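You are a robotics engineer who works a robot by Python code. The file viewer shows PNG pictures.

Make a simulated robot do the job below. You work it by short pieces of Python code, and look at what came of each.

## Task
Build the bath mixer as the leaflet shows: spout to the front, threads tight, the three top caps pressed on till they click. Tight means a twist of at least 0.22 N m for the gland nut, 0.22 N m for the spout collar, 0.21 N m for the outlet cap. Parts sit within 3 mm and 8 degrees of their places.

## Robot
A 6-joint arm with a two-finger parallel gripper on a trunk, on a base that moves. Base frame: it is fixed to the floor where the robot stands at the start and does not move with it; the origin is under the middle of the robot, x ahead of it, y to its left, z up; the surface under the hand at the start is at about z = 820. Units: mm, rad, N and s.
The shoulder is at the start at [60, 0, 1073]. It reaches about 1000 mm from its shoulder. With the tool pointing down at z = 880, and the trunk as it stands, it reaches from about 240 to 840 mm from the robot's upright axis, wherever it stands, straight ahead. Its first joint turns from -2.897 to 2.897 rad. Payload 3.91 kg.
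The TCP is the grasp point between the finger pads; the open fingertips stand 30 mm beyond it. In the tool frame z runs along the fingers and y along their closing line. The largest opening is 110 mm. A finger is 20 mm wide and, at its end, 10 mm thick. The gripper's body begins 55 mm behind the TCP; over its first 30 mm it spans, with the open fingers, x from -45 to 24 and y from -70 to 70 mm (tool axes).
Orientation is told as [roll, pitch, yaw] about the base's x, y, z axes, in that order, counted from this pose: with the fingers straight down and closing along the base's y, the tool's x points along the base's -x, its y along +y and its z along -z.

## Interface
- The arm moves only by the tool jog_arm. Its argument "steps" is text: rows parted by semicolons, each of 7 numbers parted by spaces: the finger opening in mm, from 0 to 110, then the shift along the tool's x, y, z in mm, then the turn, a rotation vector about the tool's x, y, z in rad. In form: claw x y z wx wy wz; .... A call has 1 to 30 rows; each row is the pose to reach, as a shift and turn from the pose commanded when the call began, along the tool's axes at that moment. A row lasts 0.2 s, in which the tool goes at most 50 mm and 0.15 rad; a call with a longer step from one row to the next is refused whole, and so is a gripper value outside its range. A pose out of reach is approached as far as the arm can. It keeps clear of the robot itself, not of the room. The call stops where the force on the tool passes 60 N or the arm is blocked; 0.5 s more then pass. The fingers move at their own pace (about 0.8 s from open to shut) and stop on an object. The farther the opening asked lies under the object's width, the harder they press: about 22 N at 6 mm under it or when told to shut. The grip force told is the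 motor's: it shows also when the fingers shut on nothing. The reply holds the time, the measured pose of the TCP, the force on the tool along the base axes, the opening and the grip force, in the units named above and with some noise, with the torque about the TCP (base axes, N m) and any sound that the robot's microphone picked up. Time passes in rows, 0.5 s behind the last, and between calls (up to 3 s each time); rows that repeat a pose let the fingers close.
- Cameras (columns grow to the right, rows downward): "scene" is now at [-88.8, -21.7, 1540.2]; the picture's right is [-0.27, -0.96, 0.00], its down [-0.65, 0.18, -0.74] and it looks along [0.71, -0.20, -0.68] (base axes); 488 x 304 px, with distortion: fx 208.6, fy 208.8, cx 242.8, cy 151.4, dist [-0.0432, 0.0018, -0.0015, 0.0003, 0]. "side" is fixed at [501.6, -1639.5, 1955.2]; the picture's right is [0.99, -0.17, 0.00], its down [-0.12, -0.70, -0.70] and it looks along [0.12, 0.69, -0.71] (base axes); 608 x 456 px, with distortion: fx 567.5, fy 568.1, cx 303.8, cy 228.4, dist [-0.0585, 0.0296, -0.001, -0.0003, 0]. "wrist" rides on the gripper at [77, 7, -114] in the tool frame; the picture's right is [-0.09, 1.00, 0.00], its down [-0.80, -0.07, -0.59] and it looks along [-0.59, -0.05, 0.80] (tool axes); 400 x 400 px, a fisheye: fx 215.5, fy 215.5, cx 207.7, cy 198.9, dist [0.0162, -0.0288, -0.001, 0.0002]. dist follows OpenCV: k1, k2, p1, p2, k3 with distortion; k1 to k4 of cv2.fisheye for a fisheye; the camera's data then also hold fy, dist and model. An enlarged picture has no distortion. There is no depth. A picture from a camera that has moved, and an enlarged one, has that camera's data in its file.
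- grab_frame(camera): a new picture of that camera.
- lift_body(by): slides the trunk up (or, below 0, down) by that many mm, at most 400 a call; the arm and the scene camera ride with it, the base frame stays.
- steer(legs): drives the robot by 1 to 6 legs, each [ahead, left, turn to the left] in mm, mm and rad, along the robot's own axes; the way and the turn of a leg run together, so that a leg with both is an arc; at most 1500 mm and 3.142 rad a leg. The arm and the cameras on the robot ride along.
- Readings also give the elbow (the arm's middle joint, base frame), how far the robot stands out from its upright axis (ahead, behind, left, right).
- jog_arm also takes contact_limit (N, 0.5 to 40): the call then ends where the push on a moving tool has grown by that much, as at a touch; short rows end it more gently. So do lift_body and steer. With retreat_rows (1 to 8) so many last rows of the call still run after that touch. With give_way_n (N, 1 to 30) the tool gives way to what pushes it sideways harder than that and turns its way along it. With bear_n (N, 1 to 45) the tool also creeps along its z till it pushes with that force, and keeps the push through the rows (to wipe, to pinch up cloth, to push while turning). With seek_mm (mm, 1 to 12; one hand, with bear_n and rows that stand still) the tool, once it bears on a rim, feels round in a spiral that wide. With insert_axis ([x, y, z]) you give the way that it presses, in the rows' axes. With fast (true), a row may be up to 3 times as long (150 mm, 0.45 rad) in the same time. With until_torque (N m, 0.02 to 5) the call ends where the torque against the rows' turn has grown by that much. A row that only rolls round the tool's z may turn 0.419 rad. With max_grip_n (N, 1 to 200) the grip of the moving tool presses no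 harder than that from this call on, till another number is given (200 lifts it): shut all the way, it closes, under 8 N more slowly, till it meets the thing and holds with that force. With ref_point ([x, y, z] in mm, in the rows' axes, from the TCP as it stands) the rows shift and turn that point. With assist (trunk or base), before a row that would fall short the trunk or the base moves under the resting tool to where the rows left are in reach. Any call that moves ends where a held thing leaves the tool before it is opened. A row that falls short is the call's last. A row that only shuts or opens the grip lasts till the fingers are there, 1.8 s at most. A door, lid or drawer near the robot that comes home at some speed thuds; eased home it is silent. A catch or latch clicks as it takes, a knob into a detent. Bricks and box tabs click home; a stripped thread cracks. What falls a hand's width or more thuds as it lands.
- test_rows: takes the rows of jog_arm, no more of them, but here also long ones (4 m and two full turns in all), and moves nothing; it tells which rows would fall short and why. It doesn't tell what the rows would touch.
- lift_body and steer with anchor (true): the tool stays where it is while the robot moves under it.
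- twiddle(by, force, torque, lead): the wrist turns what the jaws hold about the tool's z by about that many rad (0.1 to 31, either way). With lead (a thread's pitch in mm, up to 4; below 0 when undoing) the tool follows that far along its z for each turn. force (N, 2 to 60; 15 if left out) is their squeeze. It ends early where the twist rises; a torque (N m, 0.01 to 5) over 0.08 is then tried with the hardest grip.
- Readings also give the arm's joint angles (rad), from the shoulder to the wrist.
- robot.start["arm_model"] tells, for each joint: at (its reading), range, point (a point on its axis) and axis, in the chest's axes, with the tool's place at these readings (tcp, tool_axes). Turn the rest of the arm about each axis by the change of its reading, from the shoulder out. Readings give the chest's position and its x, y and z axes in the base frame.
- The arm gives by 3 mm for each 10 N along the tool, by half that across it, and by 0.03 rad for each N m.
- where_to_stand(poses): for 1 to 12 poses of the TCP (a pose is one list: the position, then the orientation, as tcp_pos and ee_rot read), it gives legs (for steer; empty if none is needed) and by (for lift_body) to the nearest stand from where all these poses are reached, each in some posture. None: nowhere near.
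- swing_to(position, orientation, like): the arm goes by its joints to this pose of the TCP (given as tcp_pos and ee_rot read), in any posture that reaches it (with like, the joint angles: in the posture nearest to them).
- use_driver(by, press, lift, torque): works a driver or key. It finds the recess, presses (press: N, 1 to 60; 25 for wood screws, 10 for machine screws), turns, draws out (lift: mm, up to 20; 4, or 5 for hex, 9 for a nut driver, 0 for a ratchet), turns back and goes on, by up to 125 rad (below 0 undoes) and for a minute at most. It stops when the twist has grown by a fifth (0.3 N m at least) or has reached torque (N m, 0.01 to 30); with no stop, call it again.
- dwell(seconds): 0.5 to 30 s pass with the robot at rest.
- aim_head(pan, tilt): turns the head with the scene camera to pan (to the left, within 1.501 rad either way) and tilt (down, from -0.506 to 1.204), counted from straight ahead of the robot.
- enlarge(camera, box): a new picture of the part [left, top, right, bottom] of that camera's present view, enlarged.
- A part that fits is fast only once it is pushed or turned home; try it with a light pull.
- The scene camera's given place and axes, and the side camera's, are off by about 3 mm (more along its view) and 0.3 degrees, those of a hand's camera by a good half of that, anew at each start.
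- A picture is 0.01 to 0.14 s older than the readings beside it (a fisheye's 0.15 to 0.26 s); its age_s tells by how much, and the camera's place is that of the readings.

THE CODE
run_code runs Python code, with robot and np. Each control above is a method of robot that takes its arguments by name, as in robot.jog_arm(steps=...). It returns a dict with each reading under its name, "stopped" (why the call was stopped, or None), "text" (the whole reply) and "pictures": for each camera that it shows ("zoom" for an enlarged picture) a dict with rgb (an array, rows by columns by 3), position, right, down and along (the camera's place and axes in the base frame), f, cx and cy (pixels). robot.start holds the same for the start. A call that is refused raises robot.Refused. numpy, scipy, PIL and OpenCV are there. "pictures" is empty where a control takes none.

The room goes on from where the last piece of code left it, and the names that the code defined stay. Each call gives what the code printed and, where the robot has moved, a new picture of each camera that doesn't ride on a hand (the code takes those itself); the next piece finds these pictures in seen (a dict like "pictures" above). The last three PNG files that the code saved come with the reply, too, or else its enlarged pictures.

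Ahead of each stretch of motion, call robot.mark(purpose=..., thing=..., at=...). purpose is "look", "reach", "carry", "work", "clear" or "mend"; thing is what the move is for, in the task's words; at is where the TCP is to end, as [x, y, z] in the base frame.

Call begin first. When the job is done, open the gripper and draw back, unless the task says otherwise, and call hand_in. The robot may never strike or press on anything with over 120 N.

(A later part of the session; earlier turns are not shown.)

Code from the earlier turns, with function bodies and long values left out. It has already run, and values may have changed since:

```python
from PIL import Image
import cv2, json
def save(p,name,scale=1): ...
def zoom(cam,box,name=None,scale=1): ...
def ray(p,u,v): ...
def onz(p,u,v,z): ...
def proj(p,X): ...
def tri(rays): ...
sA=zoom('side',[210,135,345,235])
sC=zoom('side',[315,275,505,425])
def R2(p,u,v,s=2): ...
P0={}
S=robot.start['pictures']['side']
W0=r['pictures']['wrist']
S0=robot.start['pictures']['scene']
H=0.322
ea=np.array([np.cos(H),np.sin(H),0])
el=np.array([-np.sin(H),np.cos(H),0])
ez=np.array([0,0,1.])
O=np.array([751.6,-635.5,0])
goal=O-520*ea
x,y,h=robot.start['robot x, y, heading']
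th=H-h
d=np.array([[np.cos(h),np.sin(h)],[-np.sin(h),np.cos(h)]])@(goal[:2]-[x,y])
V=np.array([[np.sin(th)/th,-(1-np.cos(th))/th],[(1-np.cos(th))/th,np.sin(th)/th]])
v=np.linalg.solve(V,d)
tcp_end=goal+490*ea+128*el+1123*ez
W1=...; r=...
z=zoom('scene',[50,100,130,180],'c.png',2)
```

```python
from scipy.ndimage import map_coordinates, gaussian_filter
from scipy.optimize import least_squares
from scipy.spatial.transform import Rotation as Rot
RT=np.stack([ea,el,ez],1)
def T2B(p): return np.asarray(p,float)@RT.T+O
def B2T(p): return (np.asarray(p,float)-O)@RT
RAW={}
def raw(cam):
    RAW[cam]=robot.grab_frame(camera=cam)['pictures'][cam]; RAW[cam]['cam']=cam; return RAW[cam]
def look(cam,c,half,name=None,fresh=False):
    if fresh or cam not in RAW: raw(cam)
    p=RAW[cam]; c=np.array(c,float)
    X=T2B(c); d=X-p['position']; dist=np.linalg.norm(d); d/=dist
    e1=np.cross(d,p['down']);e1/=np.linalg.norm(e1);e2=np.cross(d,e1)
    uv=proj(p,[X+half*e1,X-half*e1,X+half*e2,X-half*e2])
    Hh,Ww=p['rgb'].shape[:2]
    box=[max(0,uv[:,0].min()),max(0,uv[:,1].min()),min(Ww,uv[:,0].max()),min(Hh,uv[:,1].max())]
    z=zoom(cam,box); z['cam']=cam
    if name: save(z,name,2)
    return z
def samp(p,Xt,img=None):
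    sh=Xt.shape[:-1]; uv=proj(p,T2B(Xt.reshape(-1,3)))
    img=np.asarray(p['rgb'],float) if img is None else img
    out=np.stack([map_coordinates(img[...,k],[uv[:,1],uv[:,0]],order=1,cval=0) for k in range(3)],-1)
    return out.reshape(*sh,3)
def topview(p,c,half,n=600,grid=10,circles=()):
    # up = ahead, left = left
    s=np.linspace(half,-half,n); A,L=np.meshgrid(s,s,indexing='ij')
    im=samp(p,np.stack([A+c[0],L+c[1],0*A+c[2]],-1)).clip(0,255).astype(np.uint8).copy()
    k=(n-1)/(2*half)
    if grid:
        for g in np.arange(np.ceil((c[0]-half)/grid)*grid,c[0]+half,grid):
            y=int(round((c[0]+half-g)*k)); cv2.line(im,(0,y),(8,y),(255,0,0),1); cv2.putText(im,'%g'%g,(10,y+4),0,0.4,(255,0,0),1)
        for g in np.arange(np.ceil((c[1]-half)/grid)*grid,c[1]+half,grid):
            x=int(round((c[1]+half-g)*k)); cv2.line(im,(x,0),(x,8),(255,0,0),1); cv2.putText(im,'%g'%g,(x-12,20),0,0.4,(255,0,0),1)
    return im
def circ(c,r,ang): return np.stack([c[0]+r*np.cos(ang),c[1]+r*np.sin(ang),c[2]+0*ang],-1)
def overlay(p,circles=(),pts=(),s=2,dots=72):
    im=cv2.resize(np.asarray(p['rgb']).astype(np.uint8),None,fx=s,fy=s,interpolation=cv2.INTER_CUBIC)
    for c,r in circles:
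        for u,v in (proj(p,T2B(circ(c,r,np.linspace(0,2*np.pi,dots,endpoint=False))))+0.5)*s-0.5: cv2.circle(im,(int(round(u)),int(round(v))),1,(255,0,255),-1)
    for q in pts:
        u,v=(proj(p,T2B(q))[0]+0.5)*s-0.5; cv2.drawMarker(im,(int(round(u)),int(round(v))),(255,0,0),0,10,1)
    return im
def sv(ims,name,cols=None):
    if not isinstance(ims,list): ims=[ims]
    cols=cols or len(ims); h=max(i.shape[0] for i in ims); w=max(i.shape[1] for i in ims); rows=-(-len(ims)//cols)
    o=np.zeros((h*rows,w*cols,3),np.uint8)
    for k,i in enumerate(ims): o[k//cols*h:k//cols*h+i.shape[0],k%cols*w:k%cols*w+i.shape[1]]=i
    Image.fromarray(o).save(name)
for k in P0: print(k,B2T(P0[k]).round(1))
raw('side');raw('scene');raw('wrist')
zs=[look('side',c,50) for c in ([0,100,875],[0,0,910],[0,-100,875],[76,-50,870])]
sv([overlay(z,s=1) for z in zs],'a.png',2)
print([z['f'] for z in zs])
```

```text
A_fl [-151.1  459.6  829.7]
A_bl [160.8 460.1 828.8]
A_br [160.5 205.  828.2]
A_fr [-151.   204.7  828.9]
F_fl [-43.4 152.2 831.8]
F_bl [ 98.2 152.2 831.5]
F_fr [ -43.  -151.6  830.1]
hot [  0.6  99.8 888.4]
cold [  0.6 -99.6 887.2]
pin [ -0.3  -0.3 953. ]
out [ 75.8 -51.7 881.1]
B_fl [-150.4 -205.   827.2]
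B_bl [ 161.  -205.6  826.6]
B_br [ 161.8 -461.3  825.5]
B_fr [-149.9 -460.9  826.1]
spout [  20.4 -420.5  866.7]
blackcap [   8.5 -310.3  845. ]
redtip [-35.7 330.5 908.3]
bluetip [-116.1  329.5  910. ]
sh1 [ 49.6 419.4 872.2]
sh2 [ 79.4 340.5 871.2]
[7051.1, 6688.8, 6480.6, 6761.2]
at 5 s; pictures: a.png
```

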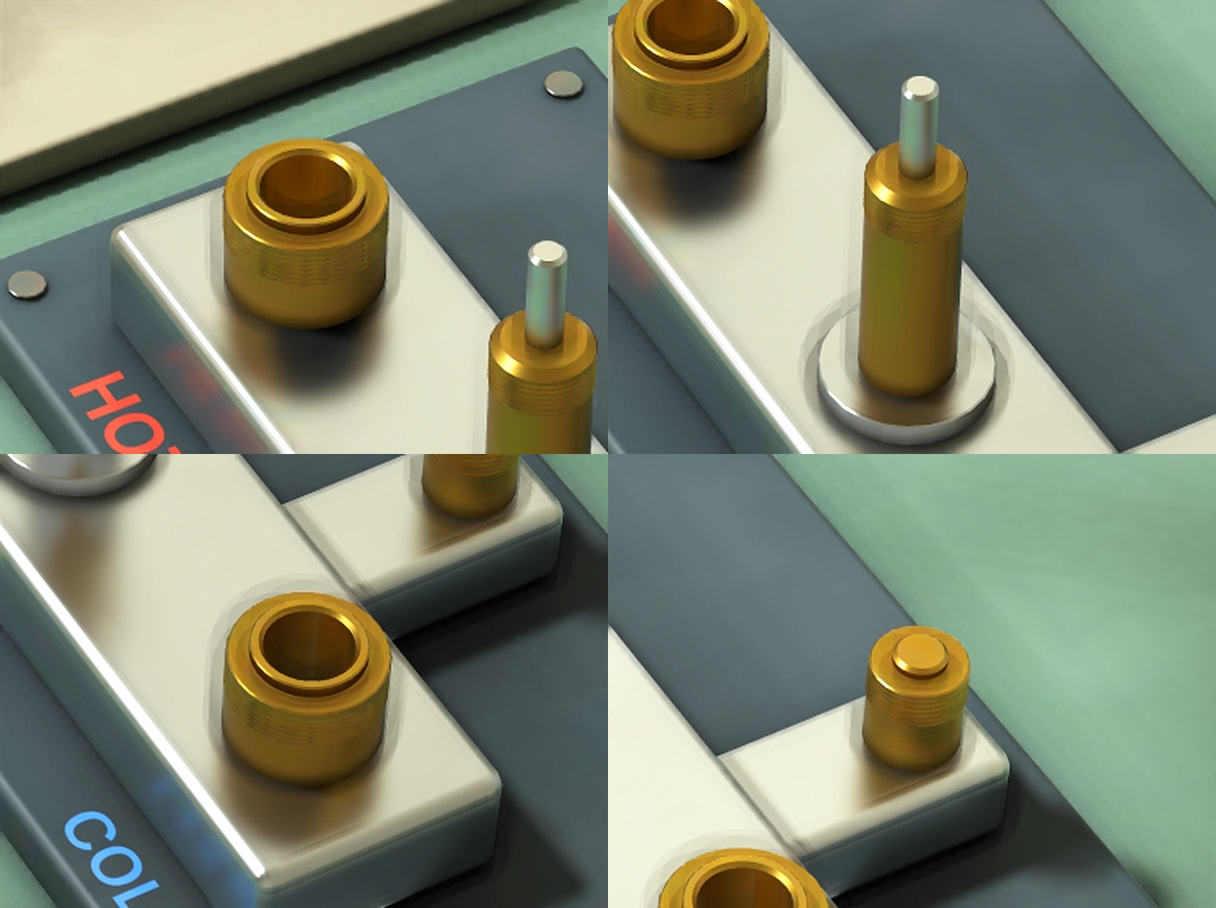

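```python
def gT(p,u,v,z,s=2): return B2T(onz(p,(u+0.5)/s-0.5,(v+0.5)/s-0.5,z))
G={}
for k,(p,u,v,z) in dict(or1=(sA,403,664,842),or2=(sA,628,583,842),nut1=(sA,748,455,848),nut2=(sA,204,326,848),sp1=(sA,425,523,843),sp2=(sA,868,403,843),
  h1=(sA,435,271,850),h2=(sA,839,107,850),sh1=(sA,612,124,872),sh2=(sA,794,226,872),red=(sA,497,256,909),blue=(sA,270,331,909),
  orange=(sC,434,196,829),teal1=(sC,622,259,829),teal2=(sC,865,505,829),grey=(sC,713,320,842),black=(sC,550,333,845),bluecap=(sC,631,106,838),redcap=(sC,494,547,838),collar=(sC,292,374,840),spout=(sC,756,508,867)).items():
    G[k]=gT(p,u,v,z);print(k,G[k].round(1))
def ctr(k,dz=0): return G[k]+[0,0,dz]
sv([overlay(look('side',c,h),s=1) for c,h in ((ctr('or1'),35),(ctr('nut1',-8),40),(ctr('red',-40),55),(ctr('h1',-10),40))],'a.png',2)
sv([overlay(look('side',c,h),s=1) for c,h in ((ctr('orange'),35),(ctr('teal1'),40),(ctr('black',-8),35),(ctr('collar',-5),40))],'b.png',2)
sv([overlay(look('side',c,h),s=1) for c,h in ((ctr('spout',-20),50),(ctr('spout',-20)+[-80,0,0],50),(ctr('grey',-5),35),(ctr('bluecap',-5),30))],'c.png',2)
```

```text
or1 [-116.5  236.   842. ]
or2 [-36.3 236.2 842. ]
nut1 [ 24.  267.6 848. ]
nut2 [-107.8  414.6  848. ]
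sp1 [-82.2 292.9 843. ]
sp2 [ 74.4 277.2 843. ]
h1 [-27.1 401.9 850. ]
h2 [138.9 417.5 850. ]
sh1 [ 51.  420.7 872. ]
sh2 [ 80.1 340.5 872. ]
red [-34.2 331.2 909. ]
blue [-114.8  331.3  909. ]
orange [  13.9 -223.9  829. ]
teal1 [  63.3 -286.5  829. ]
teal2 [  77.  -423.7  829. ]
grey [  70.4 -334.2  842. ]
black [   8.6 -310.2  845. ]
bluecap [ 108.  -229.4  838. ]
redcap [ -62.1 -375.6  838. ]
collar [ -88.6 -275.6  840. ]
spout [  19.5 -420.8  867. ]
at 5 s; pictures: a.png, b.png, c.png
```

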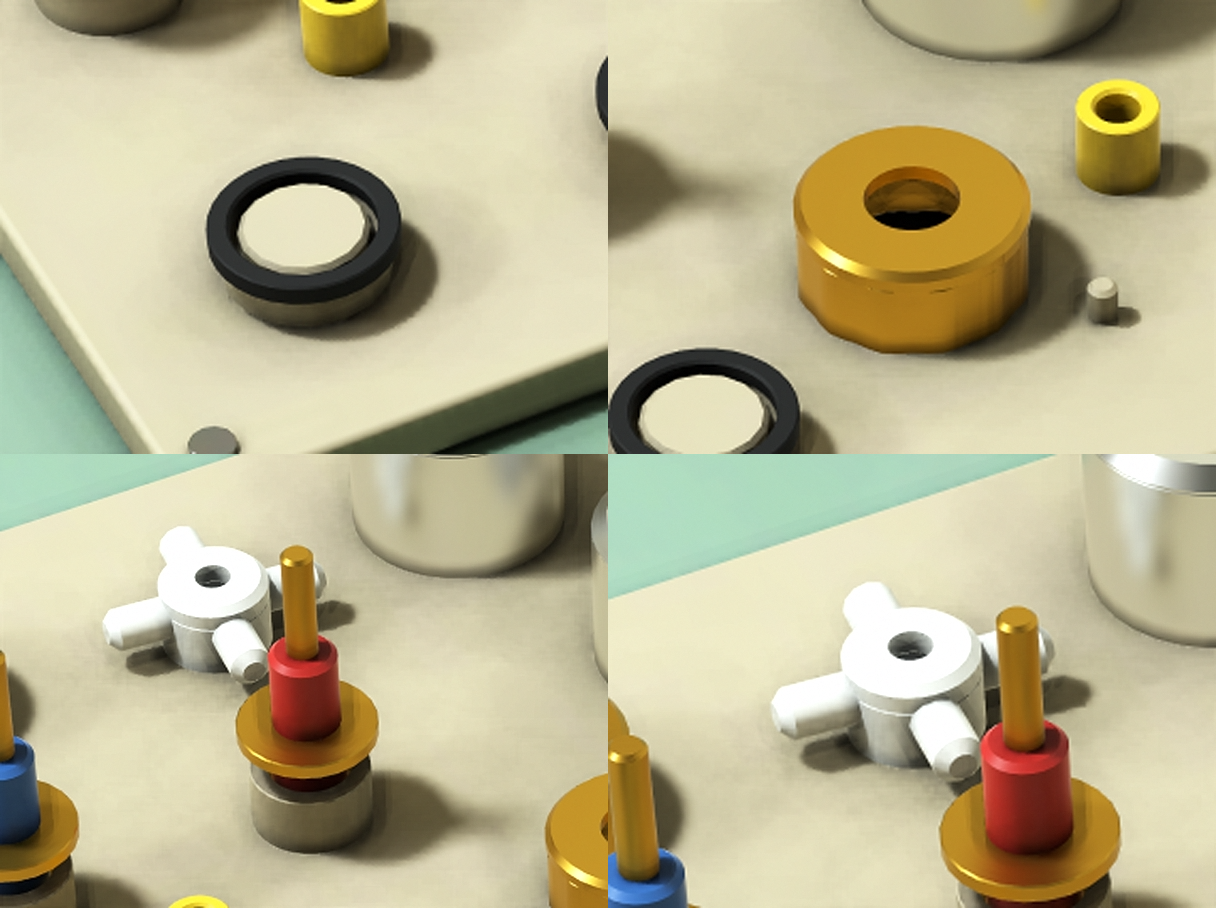

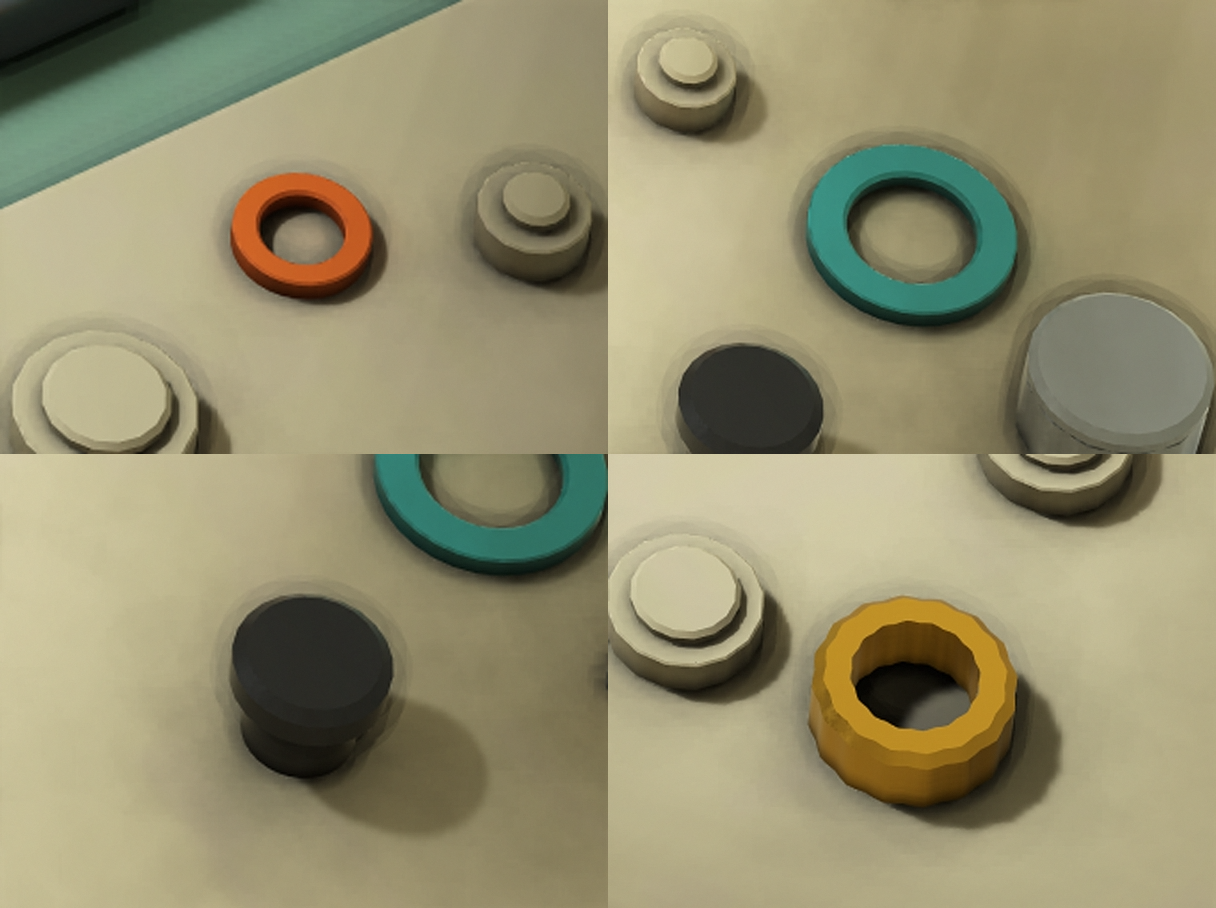

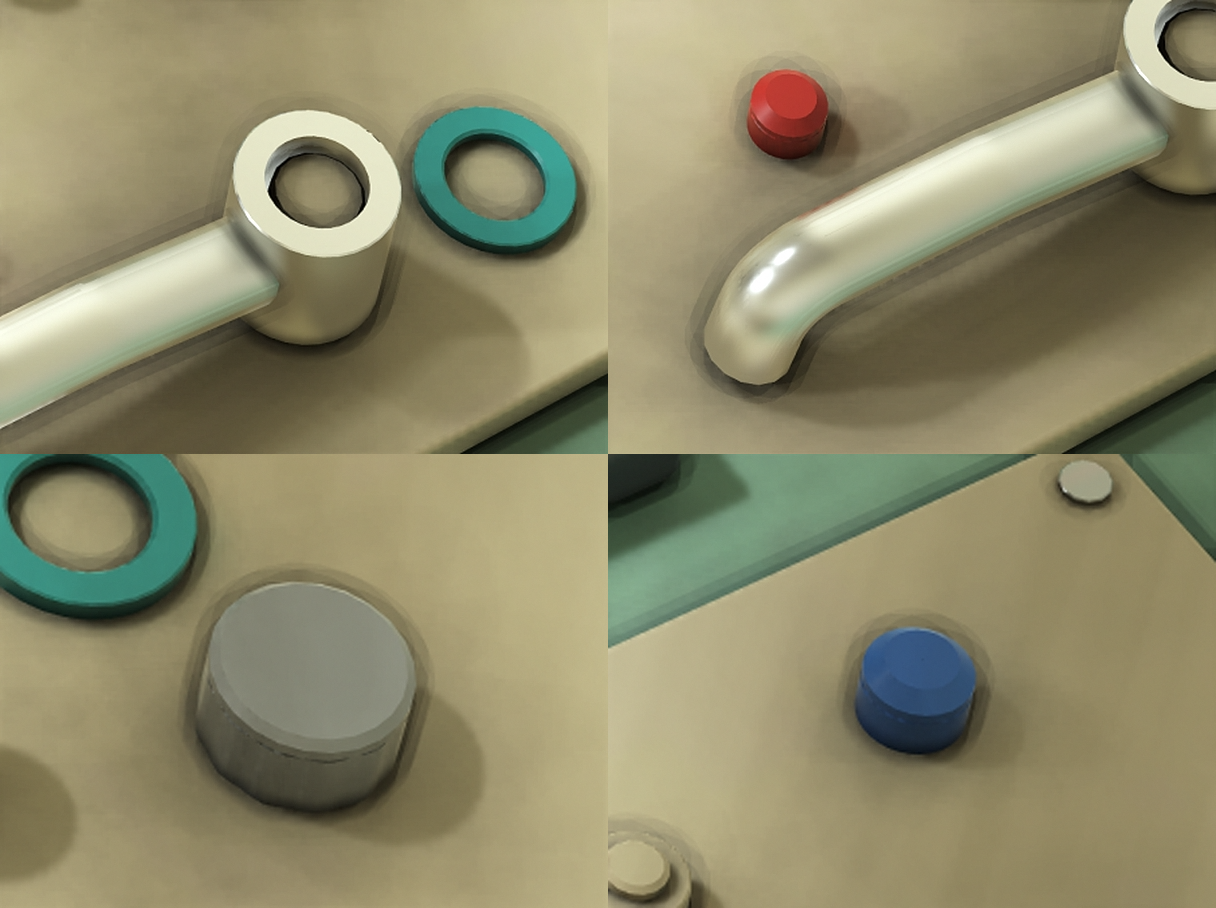

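```python
def edges(p,c,r,w=1.5,arcs=None,n=90,fn=None,sign=0,sig=0.7):
    # edge points (pixels) near the level circle c,r ; arcs: list of (deg0,deg1) in the table frame
    ang=np.linspace(0,360,n,endpoint=False)
    if arcs: ang=ang[np.any([((ang-a0)%360)<=(a1-a0) for a0,a1 in arcs],0)]
    ang=np.radians(ang); rs=np.linspace(r-w,r+w,61)
    X=np.stack([circ(c,q,ang) for q in rs],1)
    img=gaussian_filter(np.asarray(p['rgb'],float),(sig,sig,0))
    S=samp(p,X,img)
    if fn is not None:
        g=np.gradient(fn(S),axis=1); g=g*sign if sign else abs(g)
    else: g=np.linalg.norm(np.gradient(S,axis=1),axis=2)
    g=gaussian_filter(g,(0,1.5)); i=g.argmax(1); ok=(i>1)&(i<59)
    st=g[np.arange(len(i)),i]; ok&=st>0.25*np.median(st)
    uv=proj(p,T2B(X[np.arange(len(i)),i]))
    Hh,Ww=img.shape[:2]; ok&=(uv[:,0]>2)&(uv[:,1]>2)&(uv[:,0]<Ww-3)&(uv[:,1]<Hh-3)
    return uv[ok]
def back(p,uv,z):
    d=np.outer((uv[:,0]-p['cx'])/p['f'],p['right'])+np.outer((uv[:,1]-p['cy'])/p['f'],p['down'])+p['along']
    o=np.array(p['position'],float); return B2T(o+d*((z-o[2])/d[:,2])[:,None])
def fitc(p,c,r,w=1.5,fixr=False,it=3,**kw):
    c=np.array(c,float)
    for k in range(it):
        uv=edges(p,c,r,w if k==0 else max(w/(1.6**k),0.5),**kw); Q=back(p,uv,c[2])[:,:2]
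        f=lambda x: np.linalg.norm(Q-x[:2],axis=1)-(r if fixr else x[2])
        s=least_squares(f,[c[0],c[1],r][:2 if fixr else 3],loss='cauchy',f_scale=0.15)
        c[:2]=s.x[:2]; r=r if fixr else s.x[2]
    return c,r,float(np.median(abs(s.fun))),len(Q)
scr={k:B2T(P0[k]) for k in P0 if k[1]=='_'}
scr['F_br']=np.array([98.2,-151.8,830.5])
OBS=[];ims=[]
for cam in ('side','scene','wrist'):
    for k,c in scr.items():
        z=look(cam,c,20 if cam=='side' else 35)
        t=topview(z,c,12,n=150,grid=0); cv2.putText(t,cam[:3]+k,(2,12),0,0.45,(255,0,0),1); cv2.drawMarker(t,(75,75),(255,0,0),0,8,1); ims.append(t); OBS.append((cam,k,z))
sv(ims,'a.png',6)
```

```text
at 5 s; pictures: a.png
```

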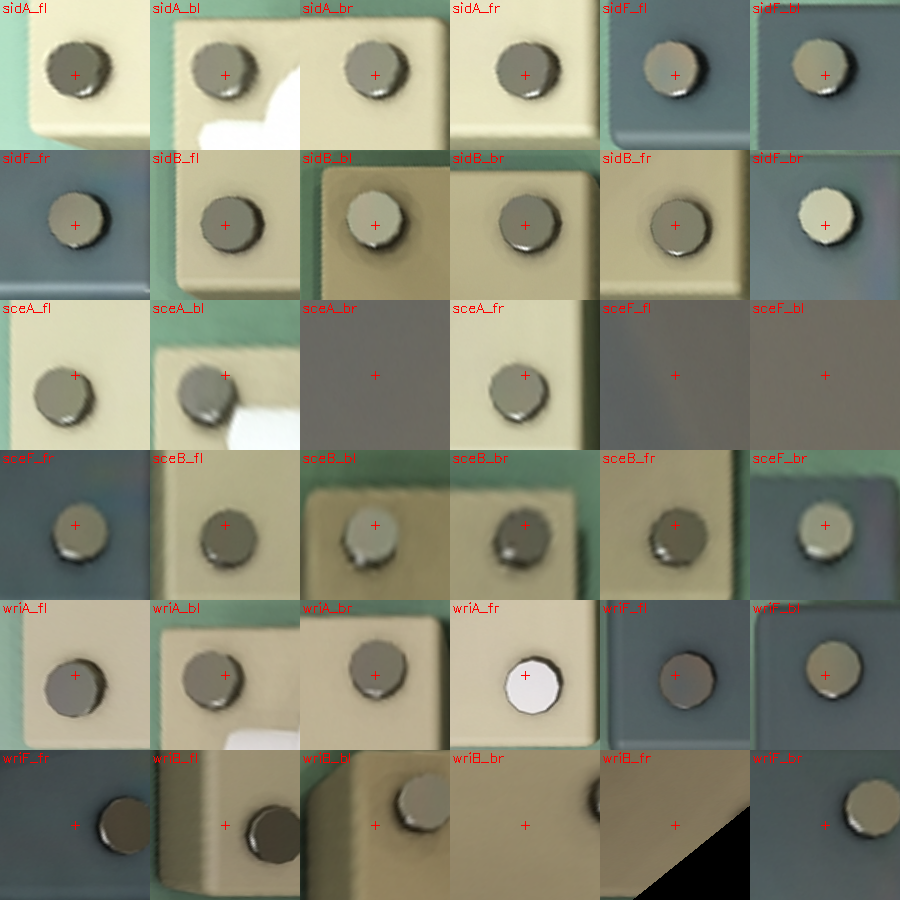

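```python
man={('wrist','F_fr'):(0,-8.3),('wrist','B_fl'):(-1.6,-8),('wrist','B_bl'):(3.5,-8),('wrist','F_br'):(2.7,-7.7),('scene','A_fl'):(-3.3,1.8),('scene','A_bl'):(-3,2.8),('scene','A_fr'):(-2.8,1.1),('wrist','A_fl'):(-2.1,0.2),('wrist','A_fr'):(-1.6,-1.2),('wrist','F_fl'):(-.8,-2),('wrist','A_bl'):(-.7,2),('scene','B_fl'):(-2,-.5),('scene','B_bl'):(-2,.5),('scene','B_br'):(-2,.4),('scene','B_fr'):(-2,-.5),('scene','F_fr'):(-1.2,-.7)}
skip={('scene','A_br'),('scene','F_fl'),('scene','F_bl'),('wrist','B_br'),('wrist','B_fr')}
MS=[]
for cam,k,z in OBS:
    if (cam,k) in skip: continue
    c=scr[k].copy(); c[:2]+=man.get((cam,k),(0.7,0) if cam=='side' else (0,0))
    c2_,r_,e,n=fitc(z,c,4.6,1.2)
    c2_[2]-=0.0
    X=T2B(c2_); d=X-z['position']; MS.append((cam,k,z['position'],d/np.linalg.norm(d))); print(cam,k,c2_.round(2),round(r_,2),round(e,2),n)
keys=list(scr)
def res(x,ret=False):
    cams={'side':x[0:6],'scene':x[6:12],'wrist':x[12:18]}
    zt,zf=x[18],x[19]; xy=x[20:].reshape(-1,2); out=[]
    for cam,k,o,d in MS:
        q=cams[cam]; X=T2B([*xy[keys.index(k)],zf if k[0]=='F' else zt]); d2=Rot.from_rotvec(q[3:]).apply(d); out+=list(np.cross(X-o-q[:3],d2)/0.15)
    for cam,(s1,s2) in dict(side=(3,0.005),scene=(3,0.005),wrist=(2,0.004)).items(): out+=list(cams[cam][:3]/s1)+list(cams[cam][3:]/s2)
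    return np.array(out)
x0=np.r_[np.zeros(18),828,831,np.array([scr[k][:2] for k in keys]).ravel()]
s=least_squares(res,x0,loss='soft_l1',x_scale=np.r_[[1,1,1,.001,.001,.001]*3,np.ones(len(x0)-18)])
print(s.x[:18].reshape(3,6)*[1,1,1,1000,1000,1000],s.x[18:20]);print(dict(zip(keys,s.x[20:].reshape(-1,2).round(1).tolist())));print(np.abs(s.fun[:-18]).mean()*.15)
BA=s.x.copy()
```

```text
side A_fl [-150.01  459.79  829.74] 4.45 0.07 80
side A_bl [161.88 460.16 828.75] 5.2 0.13 65
side A_br [161.7  204.69 828.22] 5.06 0.09 70
side A_fr [-150.11  204.92  828.88] 4.43 0.05 75
side F_fl [-42.18 152.83 831.78] 4.28 0.07 87
side F_bl [ 99.83 153.   831.48] 4.33 0.08 87
side F_fr [ -41.99 -151.71  830.13] 4.3 0.05 90
side B_fl [-150.21 -205.49  827.21] 4.43 0.08 85
side B_bl [ 162.16 -205.44  826.58] 4.29 0.06 88
side B_br [ 162.35 -461.52  825.5 ] 4.45 0.06 88
side B_fr [-150.22 -461.41  826.1 ] 4.44 0.05 89
side F_br [  99.83 -151.98  830.5 ] 4.34 0.07 90
scene A_fl [-154.67  461.3   829.74] 4.88 0.11 90
scene A_bl [157.34 462.8  828.75] 4.91 0.16 73
scene A_fr [-153.9   205.6   828.88] 4.73 0.09 86
scene F_fr [ -44.17 -152.45  830.13] 4.25 0.1 89
scene B_fl [-152.87 -205.61  827.21] 4.74 0.08 87
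scene B_bl [ 159.36 -205.06  826.58] 4.15 0.14 79
scene B_br [ 159.28 -460.86  825.5 ] 4.8 0.17 78
scene B_fr [-152.1  -461.53  826.1 ] 4.75 0.1 80
scene F_br [  97.26 -152.    830.5 ] 4.27 0.08 88
wrist A_fl [-153.15  459.55  829.74] 4.83 0.13 85
wrist A_bl [159.88 461.94 828.75] 4.92 0.11 89
wrist A_br [161.35 204.47 828.22] 4.78 0.08 88
wrist A_fr [-152.98  203.5   828.88] 4.15 0.04 90
wrist F_fl [-44.31 150.31 831.78] 4.22 0.04 90
wrist F_bl [ 99.21 150.83 831.48] 4.28 0.06 90
wrist F_fr [ -43.16 -160.15  830.13] 4.49 0.07 90
wrist B_fl [-152.02 -213.2   827.21] 4.8 0.09 81
wrist B_bl [ 164.53 -213.75  826.58] 4.24 0.11 71
wrist F_br [ 100.96 -159.77  830.5 ] 4.45 0.1 90
[[ 0.856 -0.393 -1.082  1.215  0.68   3.039]
 [-0.054  1.466  3.315 -2.827 -0.542 -1.279]
 [-0.347 -0.421 -0.557  2.597  4.467 -1.628]] [832.176 836.519]
{'A_fl': [-154.3, 459.7], 'A_bl': [156.3, 459.9], 'A_br': [156.4, 204.2], 'A_fr': [-154.1, 204.1], 'F_fl': [-46.9, 151.1], 'F_bl': [94.3, 151.4], 'F_fr': [-46.7, -153.3], 'B_fl': [-153.7, -206.5], 'B_bl': [156.8, -206.1], 'B_br': [156.7, -461.2], 'B_fr': [-153.5, -461.7], 'F_br': [94.5, -153.1]}
0.042638437239748965
at 5 s; pictures: none, as the robot has not moved
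```

```python
def Rtool(e): return Rot.from_euler('xyz',e).as_matrix()@np.diag([-1.,1,-1])
def camM(p): return np.stack([p['right'],p['down'],p['along']],1)
last=dict(tcp_pos=[689.1,-536.6,1122.8],ee_rot=[-0.001,0.001,0.329])
for rr,p in ((robot.start,W0),(last,W1)):
    Rt=Rtool(rr['ee_rot']); print(Rt.T@(p['position']-rr['tcp_pos'])); print((Rt.T@camM(p)).T)
Rt=Rtool(last['ee_rot']); tcp=np.array(last['tcp_pos'])
ims=[];FZ=[]
for sy in (-1,1):
    pts=[B2T(tcp+Rt@[sx*10,sy*yy,30]) for sx in (-1,1) for yy in (55,65)]
    z=look('wrist',B2T(tcp+Rt@[0,sy*58,20]),28); FZ.append(z); ims.append(overlay(z,pts=pts,s=2))
sv(ims,'a.png')
z=look('side',B2T(tcp+Rt@[0,0,-10]),80); sv(overlay(z,pts=[B2T(tcp+Rt@[sx*10,sy*yy,30]) for sx in (-1,1) for yy in (55,65) for sy in (-1,1)]),'b.png')
```

```text
[  77.308    8.208 -115.607]
[[-0.089  0.996  0.002]
 [-0.801 -0.071 -0.595]
 [-0.593 -0.054  0.804]]
[  75.921    8.118 -115.932]
[[-0.088  0.996  0.001]
 [-0.801 -0.07  -0.594]
 [-0.592 -0.053  0.804]]
at 5 s; pictures: a.png, b.png
```

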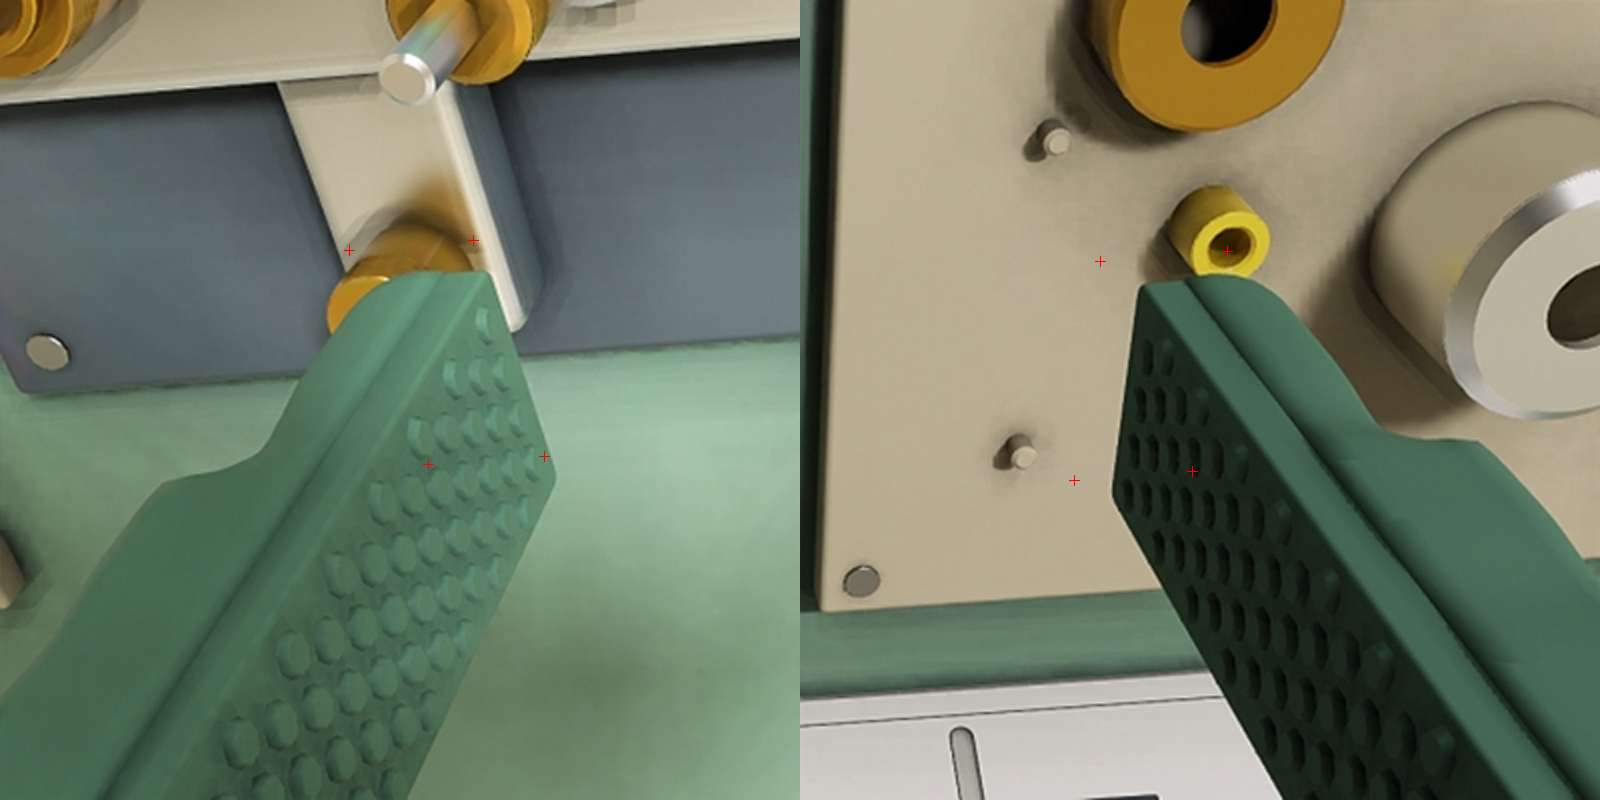

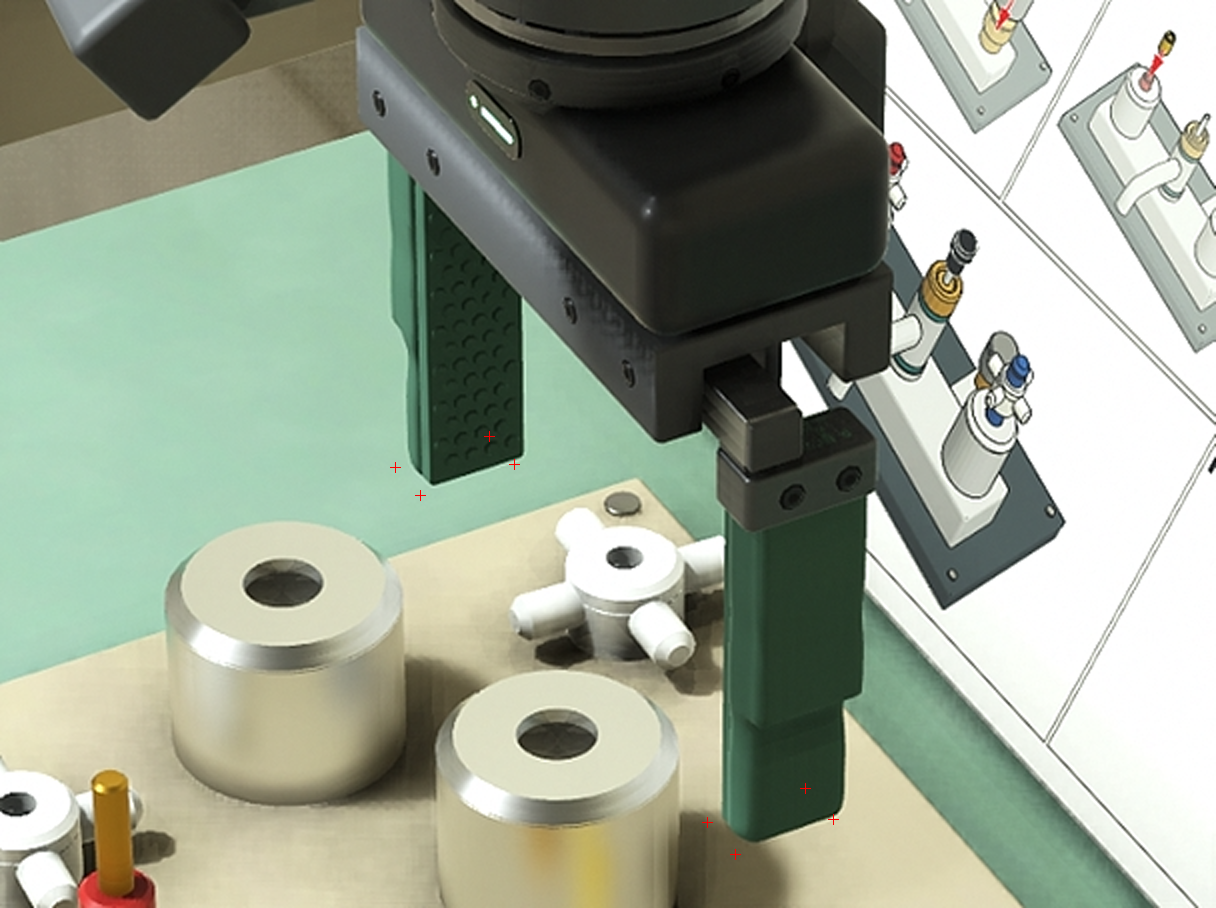

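```python
ims=[]
for sy in (-1,1):
    z=look('wrist',B2T(tcp+Rt@[-2,sy*56+2,28]),16); FZ.append(z); im=overlay(z,s=2); im=(255*(im/255.)**0.6).astype(np.uint8); ims.append(im)
sv(ims,'a.png')
Rtc=np.array([[-0.0885,0.996,0.0015],[-0.801,-0.0705,-0.5945],[-0.5925,-0.0535,0.804]]).T; u,_,vt=np.linalg.svd(Rtc); Rtc=u@vt   # camera axes in tool frame
def craydir(z,u,v,s=2):
    u=(u+.5)/s-.5;v=(v+.5)/s-.5; d=np.array([(u-z['cx'])/z['f'],(v-z['cy'])/z['f'],1]);return d/np.linalg.norm(d)
obs=[(FZ[0],487,272,[10,-55,30]),(FZ[0],556,478,[-10,-55,30]),(FZ[1],342,286,[10,55,30]),(FZ[1],312,494,[-10,55,30])]
X,e=tri([(np.array(P,float),Rtc@craydir(z,u,v)) for z,u,v,P in obs]);print(X,e)
```

```text
[  76.189    6.012 -111.99 ] [0.6737853605926352, 0.26644571640129205, 0.35587839709510244, 0.7839614293533341]
at 5 s; pictures: a.png
```

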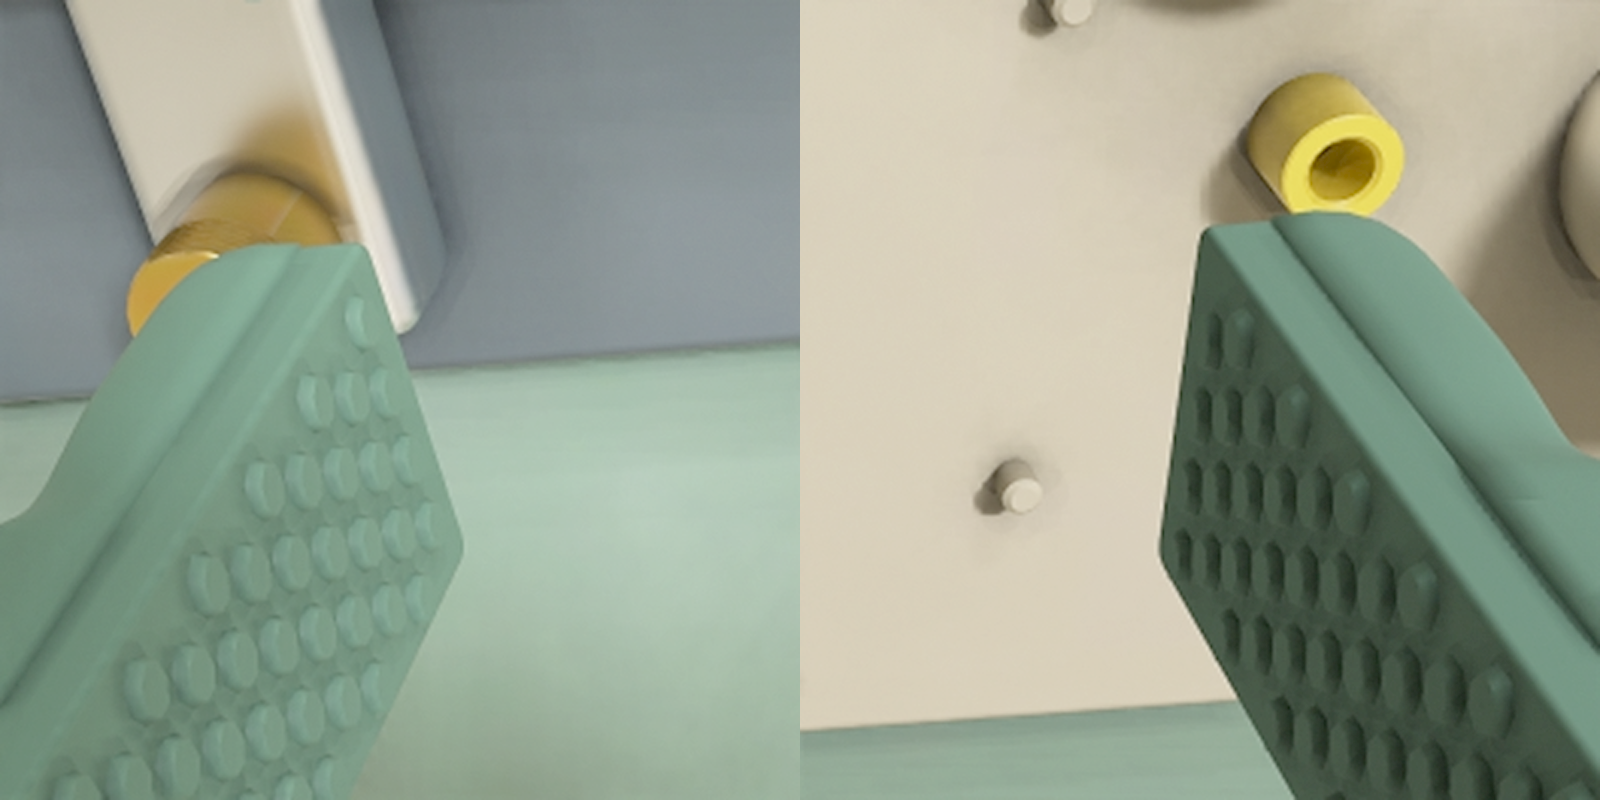

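```python
zS=look('side',B2T(tcp+Rt@[0,0,-10]),80)
fin_side=[(R2(zS,432,485),[9.6,55.3,30]),(R2(zS,524,458),[-9.6,55.3,30])]
obs=[(FZ[2],362,243,[9.6,-55.3,30]),(FZ[2],466,550,[-9.6,-55.3,30]),(FZ[3],402,227,[9.6,55.3,30]),(FZ[3],358,556,[-9.6,55.3,30])]
CST=np.array([76.6,8.15,-115.8])   # stated camera place in the tool frame
Rtool1=camM(W1)@Rtc.T; tcp1=W1['position']-Rtool1@CST
def res2(x):
    cams={'side':x[0:6],'scene':x[6:12]}; w=x[12:18]
    cams['wrist']=np.r_[Rtool1@w[:3],Rtool1@w[3:]]
    zt,zf=x[18],x[19]; xy=x[20:].reshape(-1,2); out=[]
    for cam,k,o,d in MS:
        q=cams[cam]; X=T2B([*xy[keys.index(k)],zf if k[0]=='F' else zt]); d2=Rot.from_rotvec(q[3:]).apply(d); out+=list(np.cross(X-o-q[:3],d2)/0.15)
    for (o,d),P in fin_side:
        q=cams['side']; out+=list(np.cross(tcp1+Rtool1@P-o-q[:3],Rot.from_rotvec(q[3:]).apply(d))/0.5)
    for z,u,v,P in obs:
        out+=list(np.cross(P-CST-w[:3],Rot.from_rotvec(w[3:]).apply(Rtc@craydir(z,u,v)))/0.15)
    for q,(s1,s2) in ((x[:6],(3,0.005)),(x[6:12],(3,0.005)),(w,(2,0.003))): out+=list(q[:3]/s1)+list(q[3:]/s2)
    return np.array(out)
s=least_squares(res2,BA,loss='soft_l1',x_scale=np.r_[[1,1,1,.001,.001,.001]*3,np.ones(len(x0)-18)])
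print(s.x[:18].reshape(3,6)*[1,1,1,1000,1000,1000],s.x[18:20]);print(dict(zip(keys,s.x[20:].reshape(-1,2).round(1).tolist())));print(s.fun[-36:].round(1))
BA=s.x.copy()
COR={'side':BA[0:6].copy(),'scene':BA[6:12].copy(),'wrist':BA[12:18].copy()}
def correct(p,cam):
    p=dict(p); M=camM(p); u,_,vt=np.linalg.svd(M); M=u@vt; q=COR[cam]; p['stated']=(np.array(p['position'],float),M); p['cam']=cam
    if cam=='wrist':
        Rt_=M@Rtc.T; q=np.r_[Rt_@q[:3],Rt_@q[3:]]; p['Rtool']=Rt_; p['tcp']=p['position']-Rt_@CST
    M=Rot.from_rotvec(q[3:]).as_matrix()@M
    p['position']=p['position']+q[:3]; p['right'],p['down'],p['along']=M.T
    return p
def raw(cam):
    RAW[cam]=correct(robot.grab_frame(camera=cam)['pictures'][cam],cam); return RAW[cam]
def zoom(cam,box,name=None,scale=1):
    z=correct(robot.enlarge(camera=cam,box=[float(b) for b in box])['pictures']['zoom'],cam)
    if name: save(z,name,scale)
    return z
raw('side');raw('scene');raw('wrist')
def profile(p,c,hw,z0,z1,k=8):
    # vertical plane through the axis at c, square to the view
    d=B2T(p['position'])[:2]-np.array(c[:2]); d/=np.linalg.norm(d); e=np.array([-d[1],d[0]])
    s=np.arange(-hw,hw+1e-6,1/k); zz=np.arange(z1,z0-1e-6,-1/k); Z,S_=np.meshgrid(zz,s,indexing='ij')
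    im=samp(p,np.stack([c[0]+S_*e[0],c[1]+S_*e[1],Z],-1)).clip(0,255).astype(np.uint8).copy()
    for g in np.arange(np.ceil(z0/5)*5,z1,5):
        y=int(round((z1-g)*k)); cv2.line(im,(0,y),(10,y),(255,0,0),1); cv2.putText(im,'%g'%g,(12,y+4),0,0.35,(255,0,0),1);cv2.line(im,(im.shape[1]-10,y),(im.shape[1],y),(255,0,0),1)
    for g in np.arange(-np.floor(hw/5)*5,hw,5):
        x=int(round((g+hw)*k)); cv2.line(im,(x,0),(x,12 if g==0 else 6),(255,0,0),1)
    return im
ims=[]
for c in ([-3,99,889],[-3,-1,955],[-3,-101,889],[73,-52,884]):
    for cam in ('side','wrist','scene'): ims.append(topview(look(cam,c,35),c,25,n=300))
sv(ims,'a.png',3)
```

```text
[[ 1.552 -0.063 -3.154  0.624  0.497  2.297]
 [ 1.716  0.689  0.641 -3.017 -0.978 -1.991]
 [-0.358 -2.499  2.646 -3.91   2.998  2.108]] [830.813 835.187]
{'A_fl': [-153.1, 456.9], 'A_bl': [157.1, 457.0], 'A_br': [157.1, 201.8], 'A_fr': [-153.0, 201.9], 'F_fl': [-46.0, 148.8], 'F_bl': [95.0, 149.0], 'F_fr': [-45.9, -155.1], 'B_fl': [-152.8, -208.1], 'B_bl': [157.2, -207.9], 'B_br': [157.1, -462.7], 'B_fr': [-152.8, -463.0], 'F_br': [95.0, -154.9]}
[-0.7  0.  -0.1 -1.7 -0.  -0.4  0.7  0.3  0.5 -0.2 -0.2 -0.2 -0.5 -0.1 -0.2 -0.3 -0.1 -0.1  0.5 -0.  -1.1  0.1  0.1  0.5  0.6  0.2  0.2 -0.6 -0.2
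 -0.4 -0.2 -1.2  1.3 -1.3  1.   0.7]
at 5 s; pictures: a.png
```

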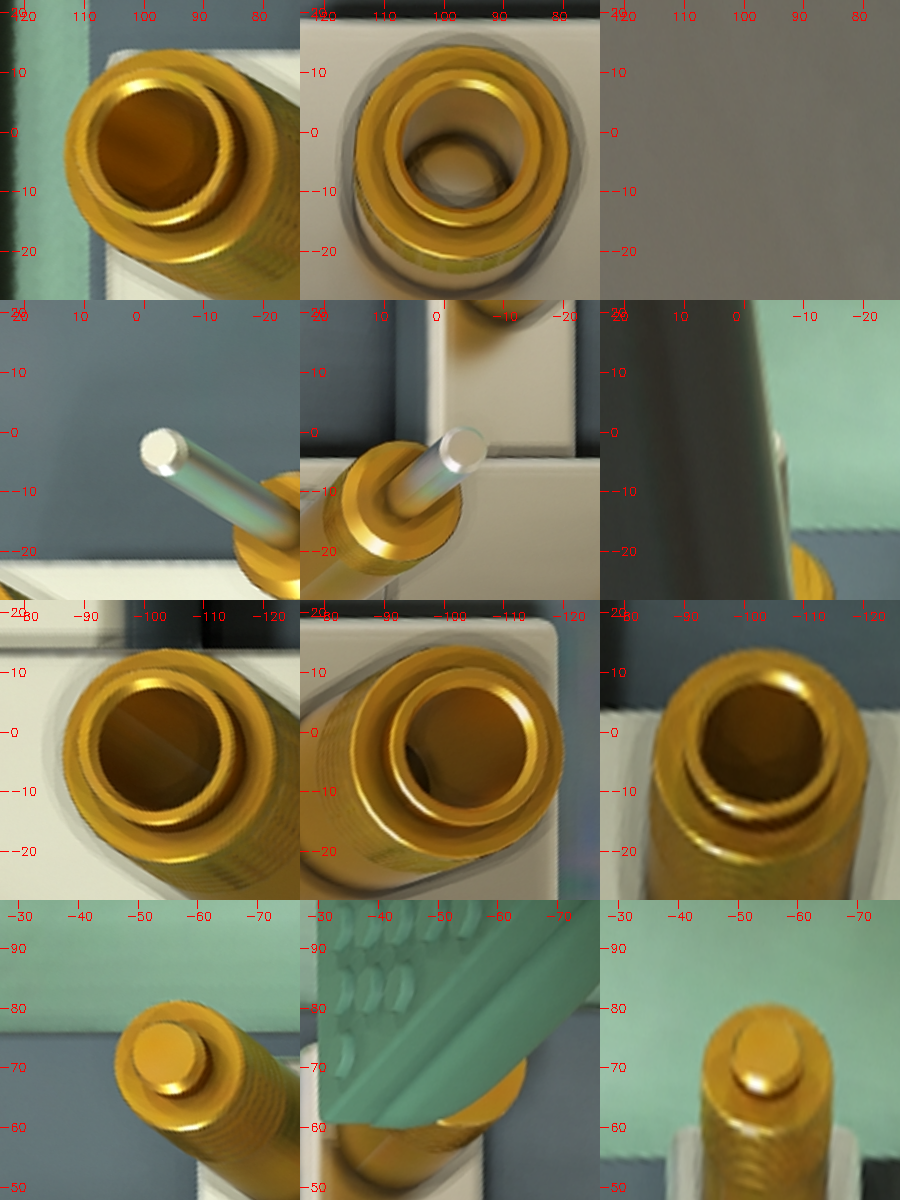

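```python
def fitm(ps,c,r,w=1.0,fixxy=False,arcs=None,it=3,**kw):
    # one level circle seen in several pictures; free z
    c=np.array(c,float)
    for k in range(it):
        U=[edges(p,c,r,w if k==0 else max(w/1.6**k,0.45),arcs=(arcs[i] if arcs else None),**kw) for i,p in enumerate(ps)]
        def f(x):
            xy=c[:2] if fixxy else x[2:4]
            return np.concatenate([np.linalg.norm(back(p,u,x[1])[:,:2]-xy,axis=1)-x[0] for p,u in zip(ps,U)])
        s=least_squares(f,[r,c[2]]+([] if fixxy else list(c[:2])),loss='cauchy',f_scale=0.12)
        r,c[2]=s.x[:2]
        if not fixxy: c[:2]=s.x[2:4]
    return c,r,float(np.median(abs(s.fun)))
CEN=np.array([-3.2,-3.05]);HOT=CEN+[0,100];COLD=CEN+[0,-100];OUT=np.array([72.2,-55.0])
zc=look('side',[*CEN,908],55);zh=look('side',[*HOT,876],35);zo=look('side',[*OUT,872],35)
sv([profile(zc,CEN,25,840,965),profile(zh,HOT,25,840,915),profile(zo,OUT,25,840,915)],'a.png')
```

```text
at 5 s; pictures: a.png
```

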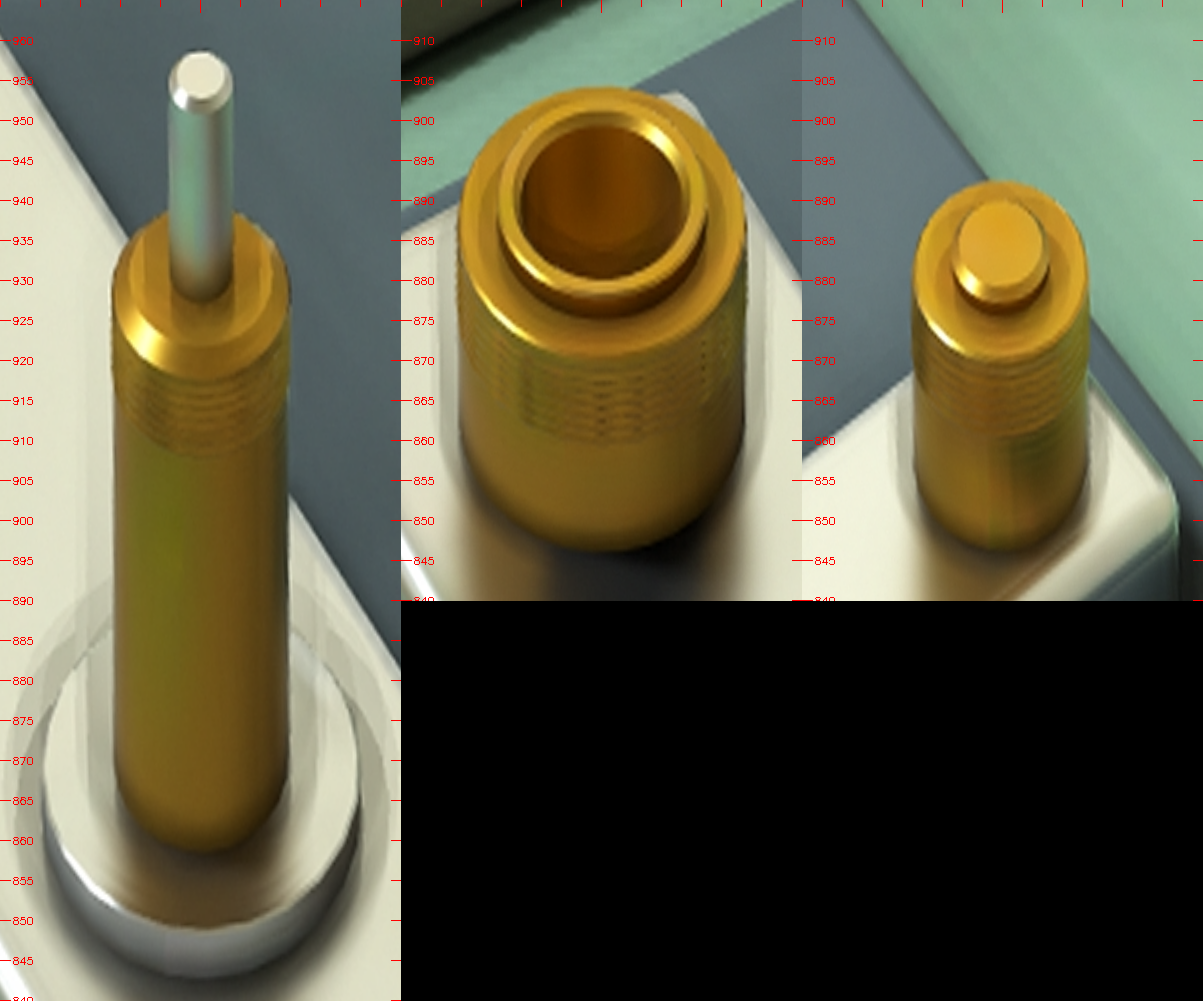

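```python
G0=dict(or1=[-119.5,233,844],or2=[-39.5,233,844],nut1=[21,265,850],nut2=[-111,412,850],sp1=[-85,290,845],sp2=[71,274,845],h1=[-30,399,852],h2=[136,414,852],sh1=[48,417,874],sh2=[77,337,874],red=[-37,328,911],blue=[-118,328,911],
 orange=[11,-226,833],teal1=[60,-289,833],teal2=[73,-425,833],grey=[67,-336,846],black=[5,-312,849],bluecap=[104,-231,842],redcap=[-66,-377,842],collar=[-92,-277,844],spout=[16,-422,871])
ZZ={}
ims=[]
for k,c in G0.items():
    cams=('side','wrist') if c[1]>0 else ('side','scene')
    ZZ[k]=[look(cam,np.array(c)-[0,0,8],42) for cam in cams]
    for z in ZZ[k]:
        t=topview(z,c,25,n=250); cv2.putText(t,k,(150,240),0,0.6,(255,0,0),1); ims.append(t)
sv(ims[:24],'a.png',6);sv(ims[24:],'b.png',6)
```

```text
at 5 s; pictures: a.png, b.png
```

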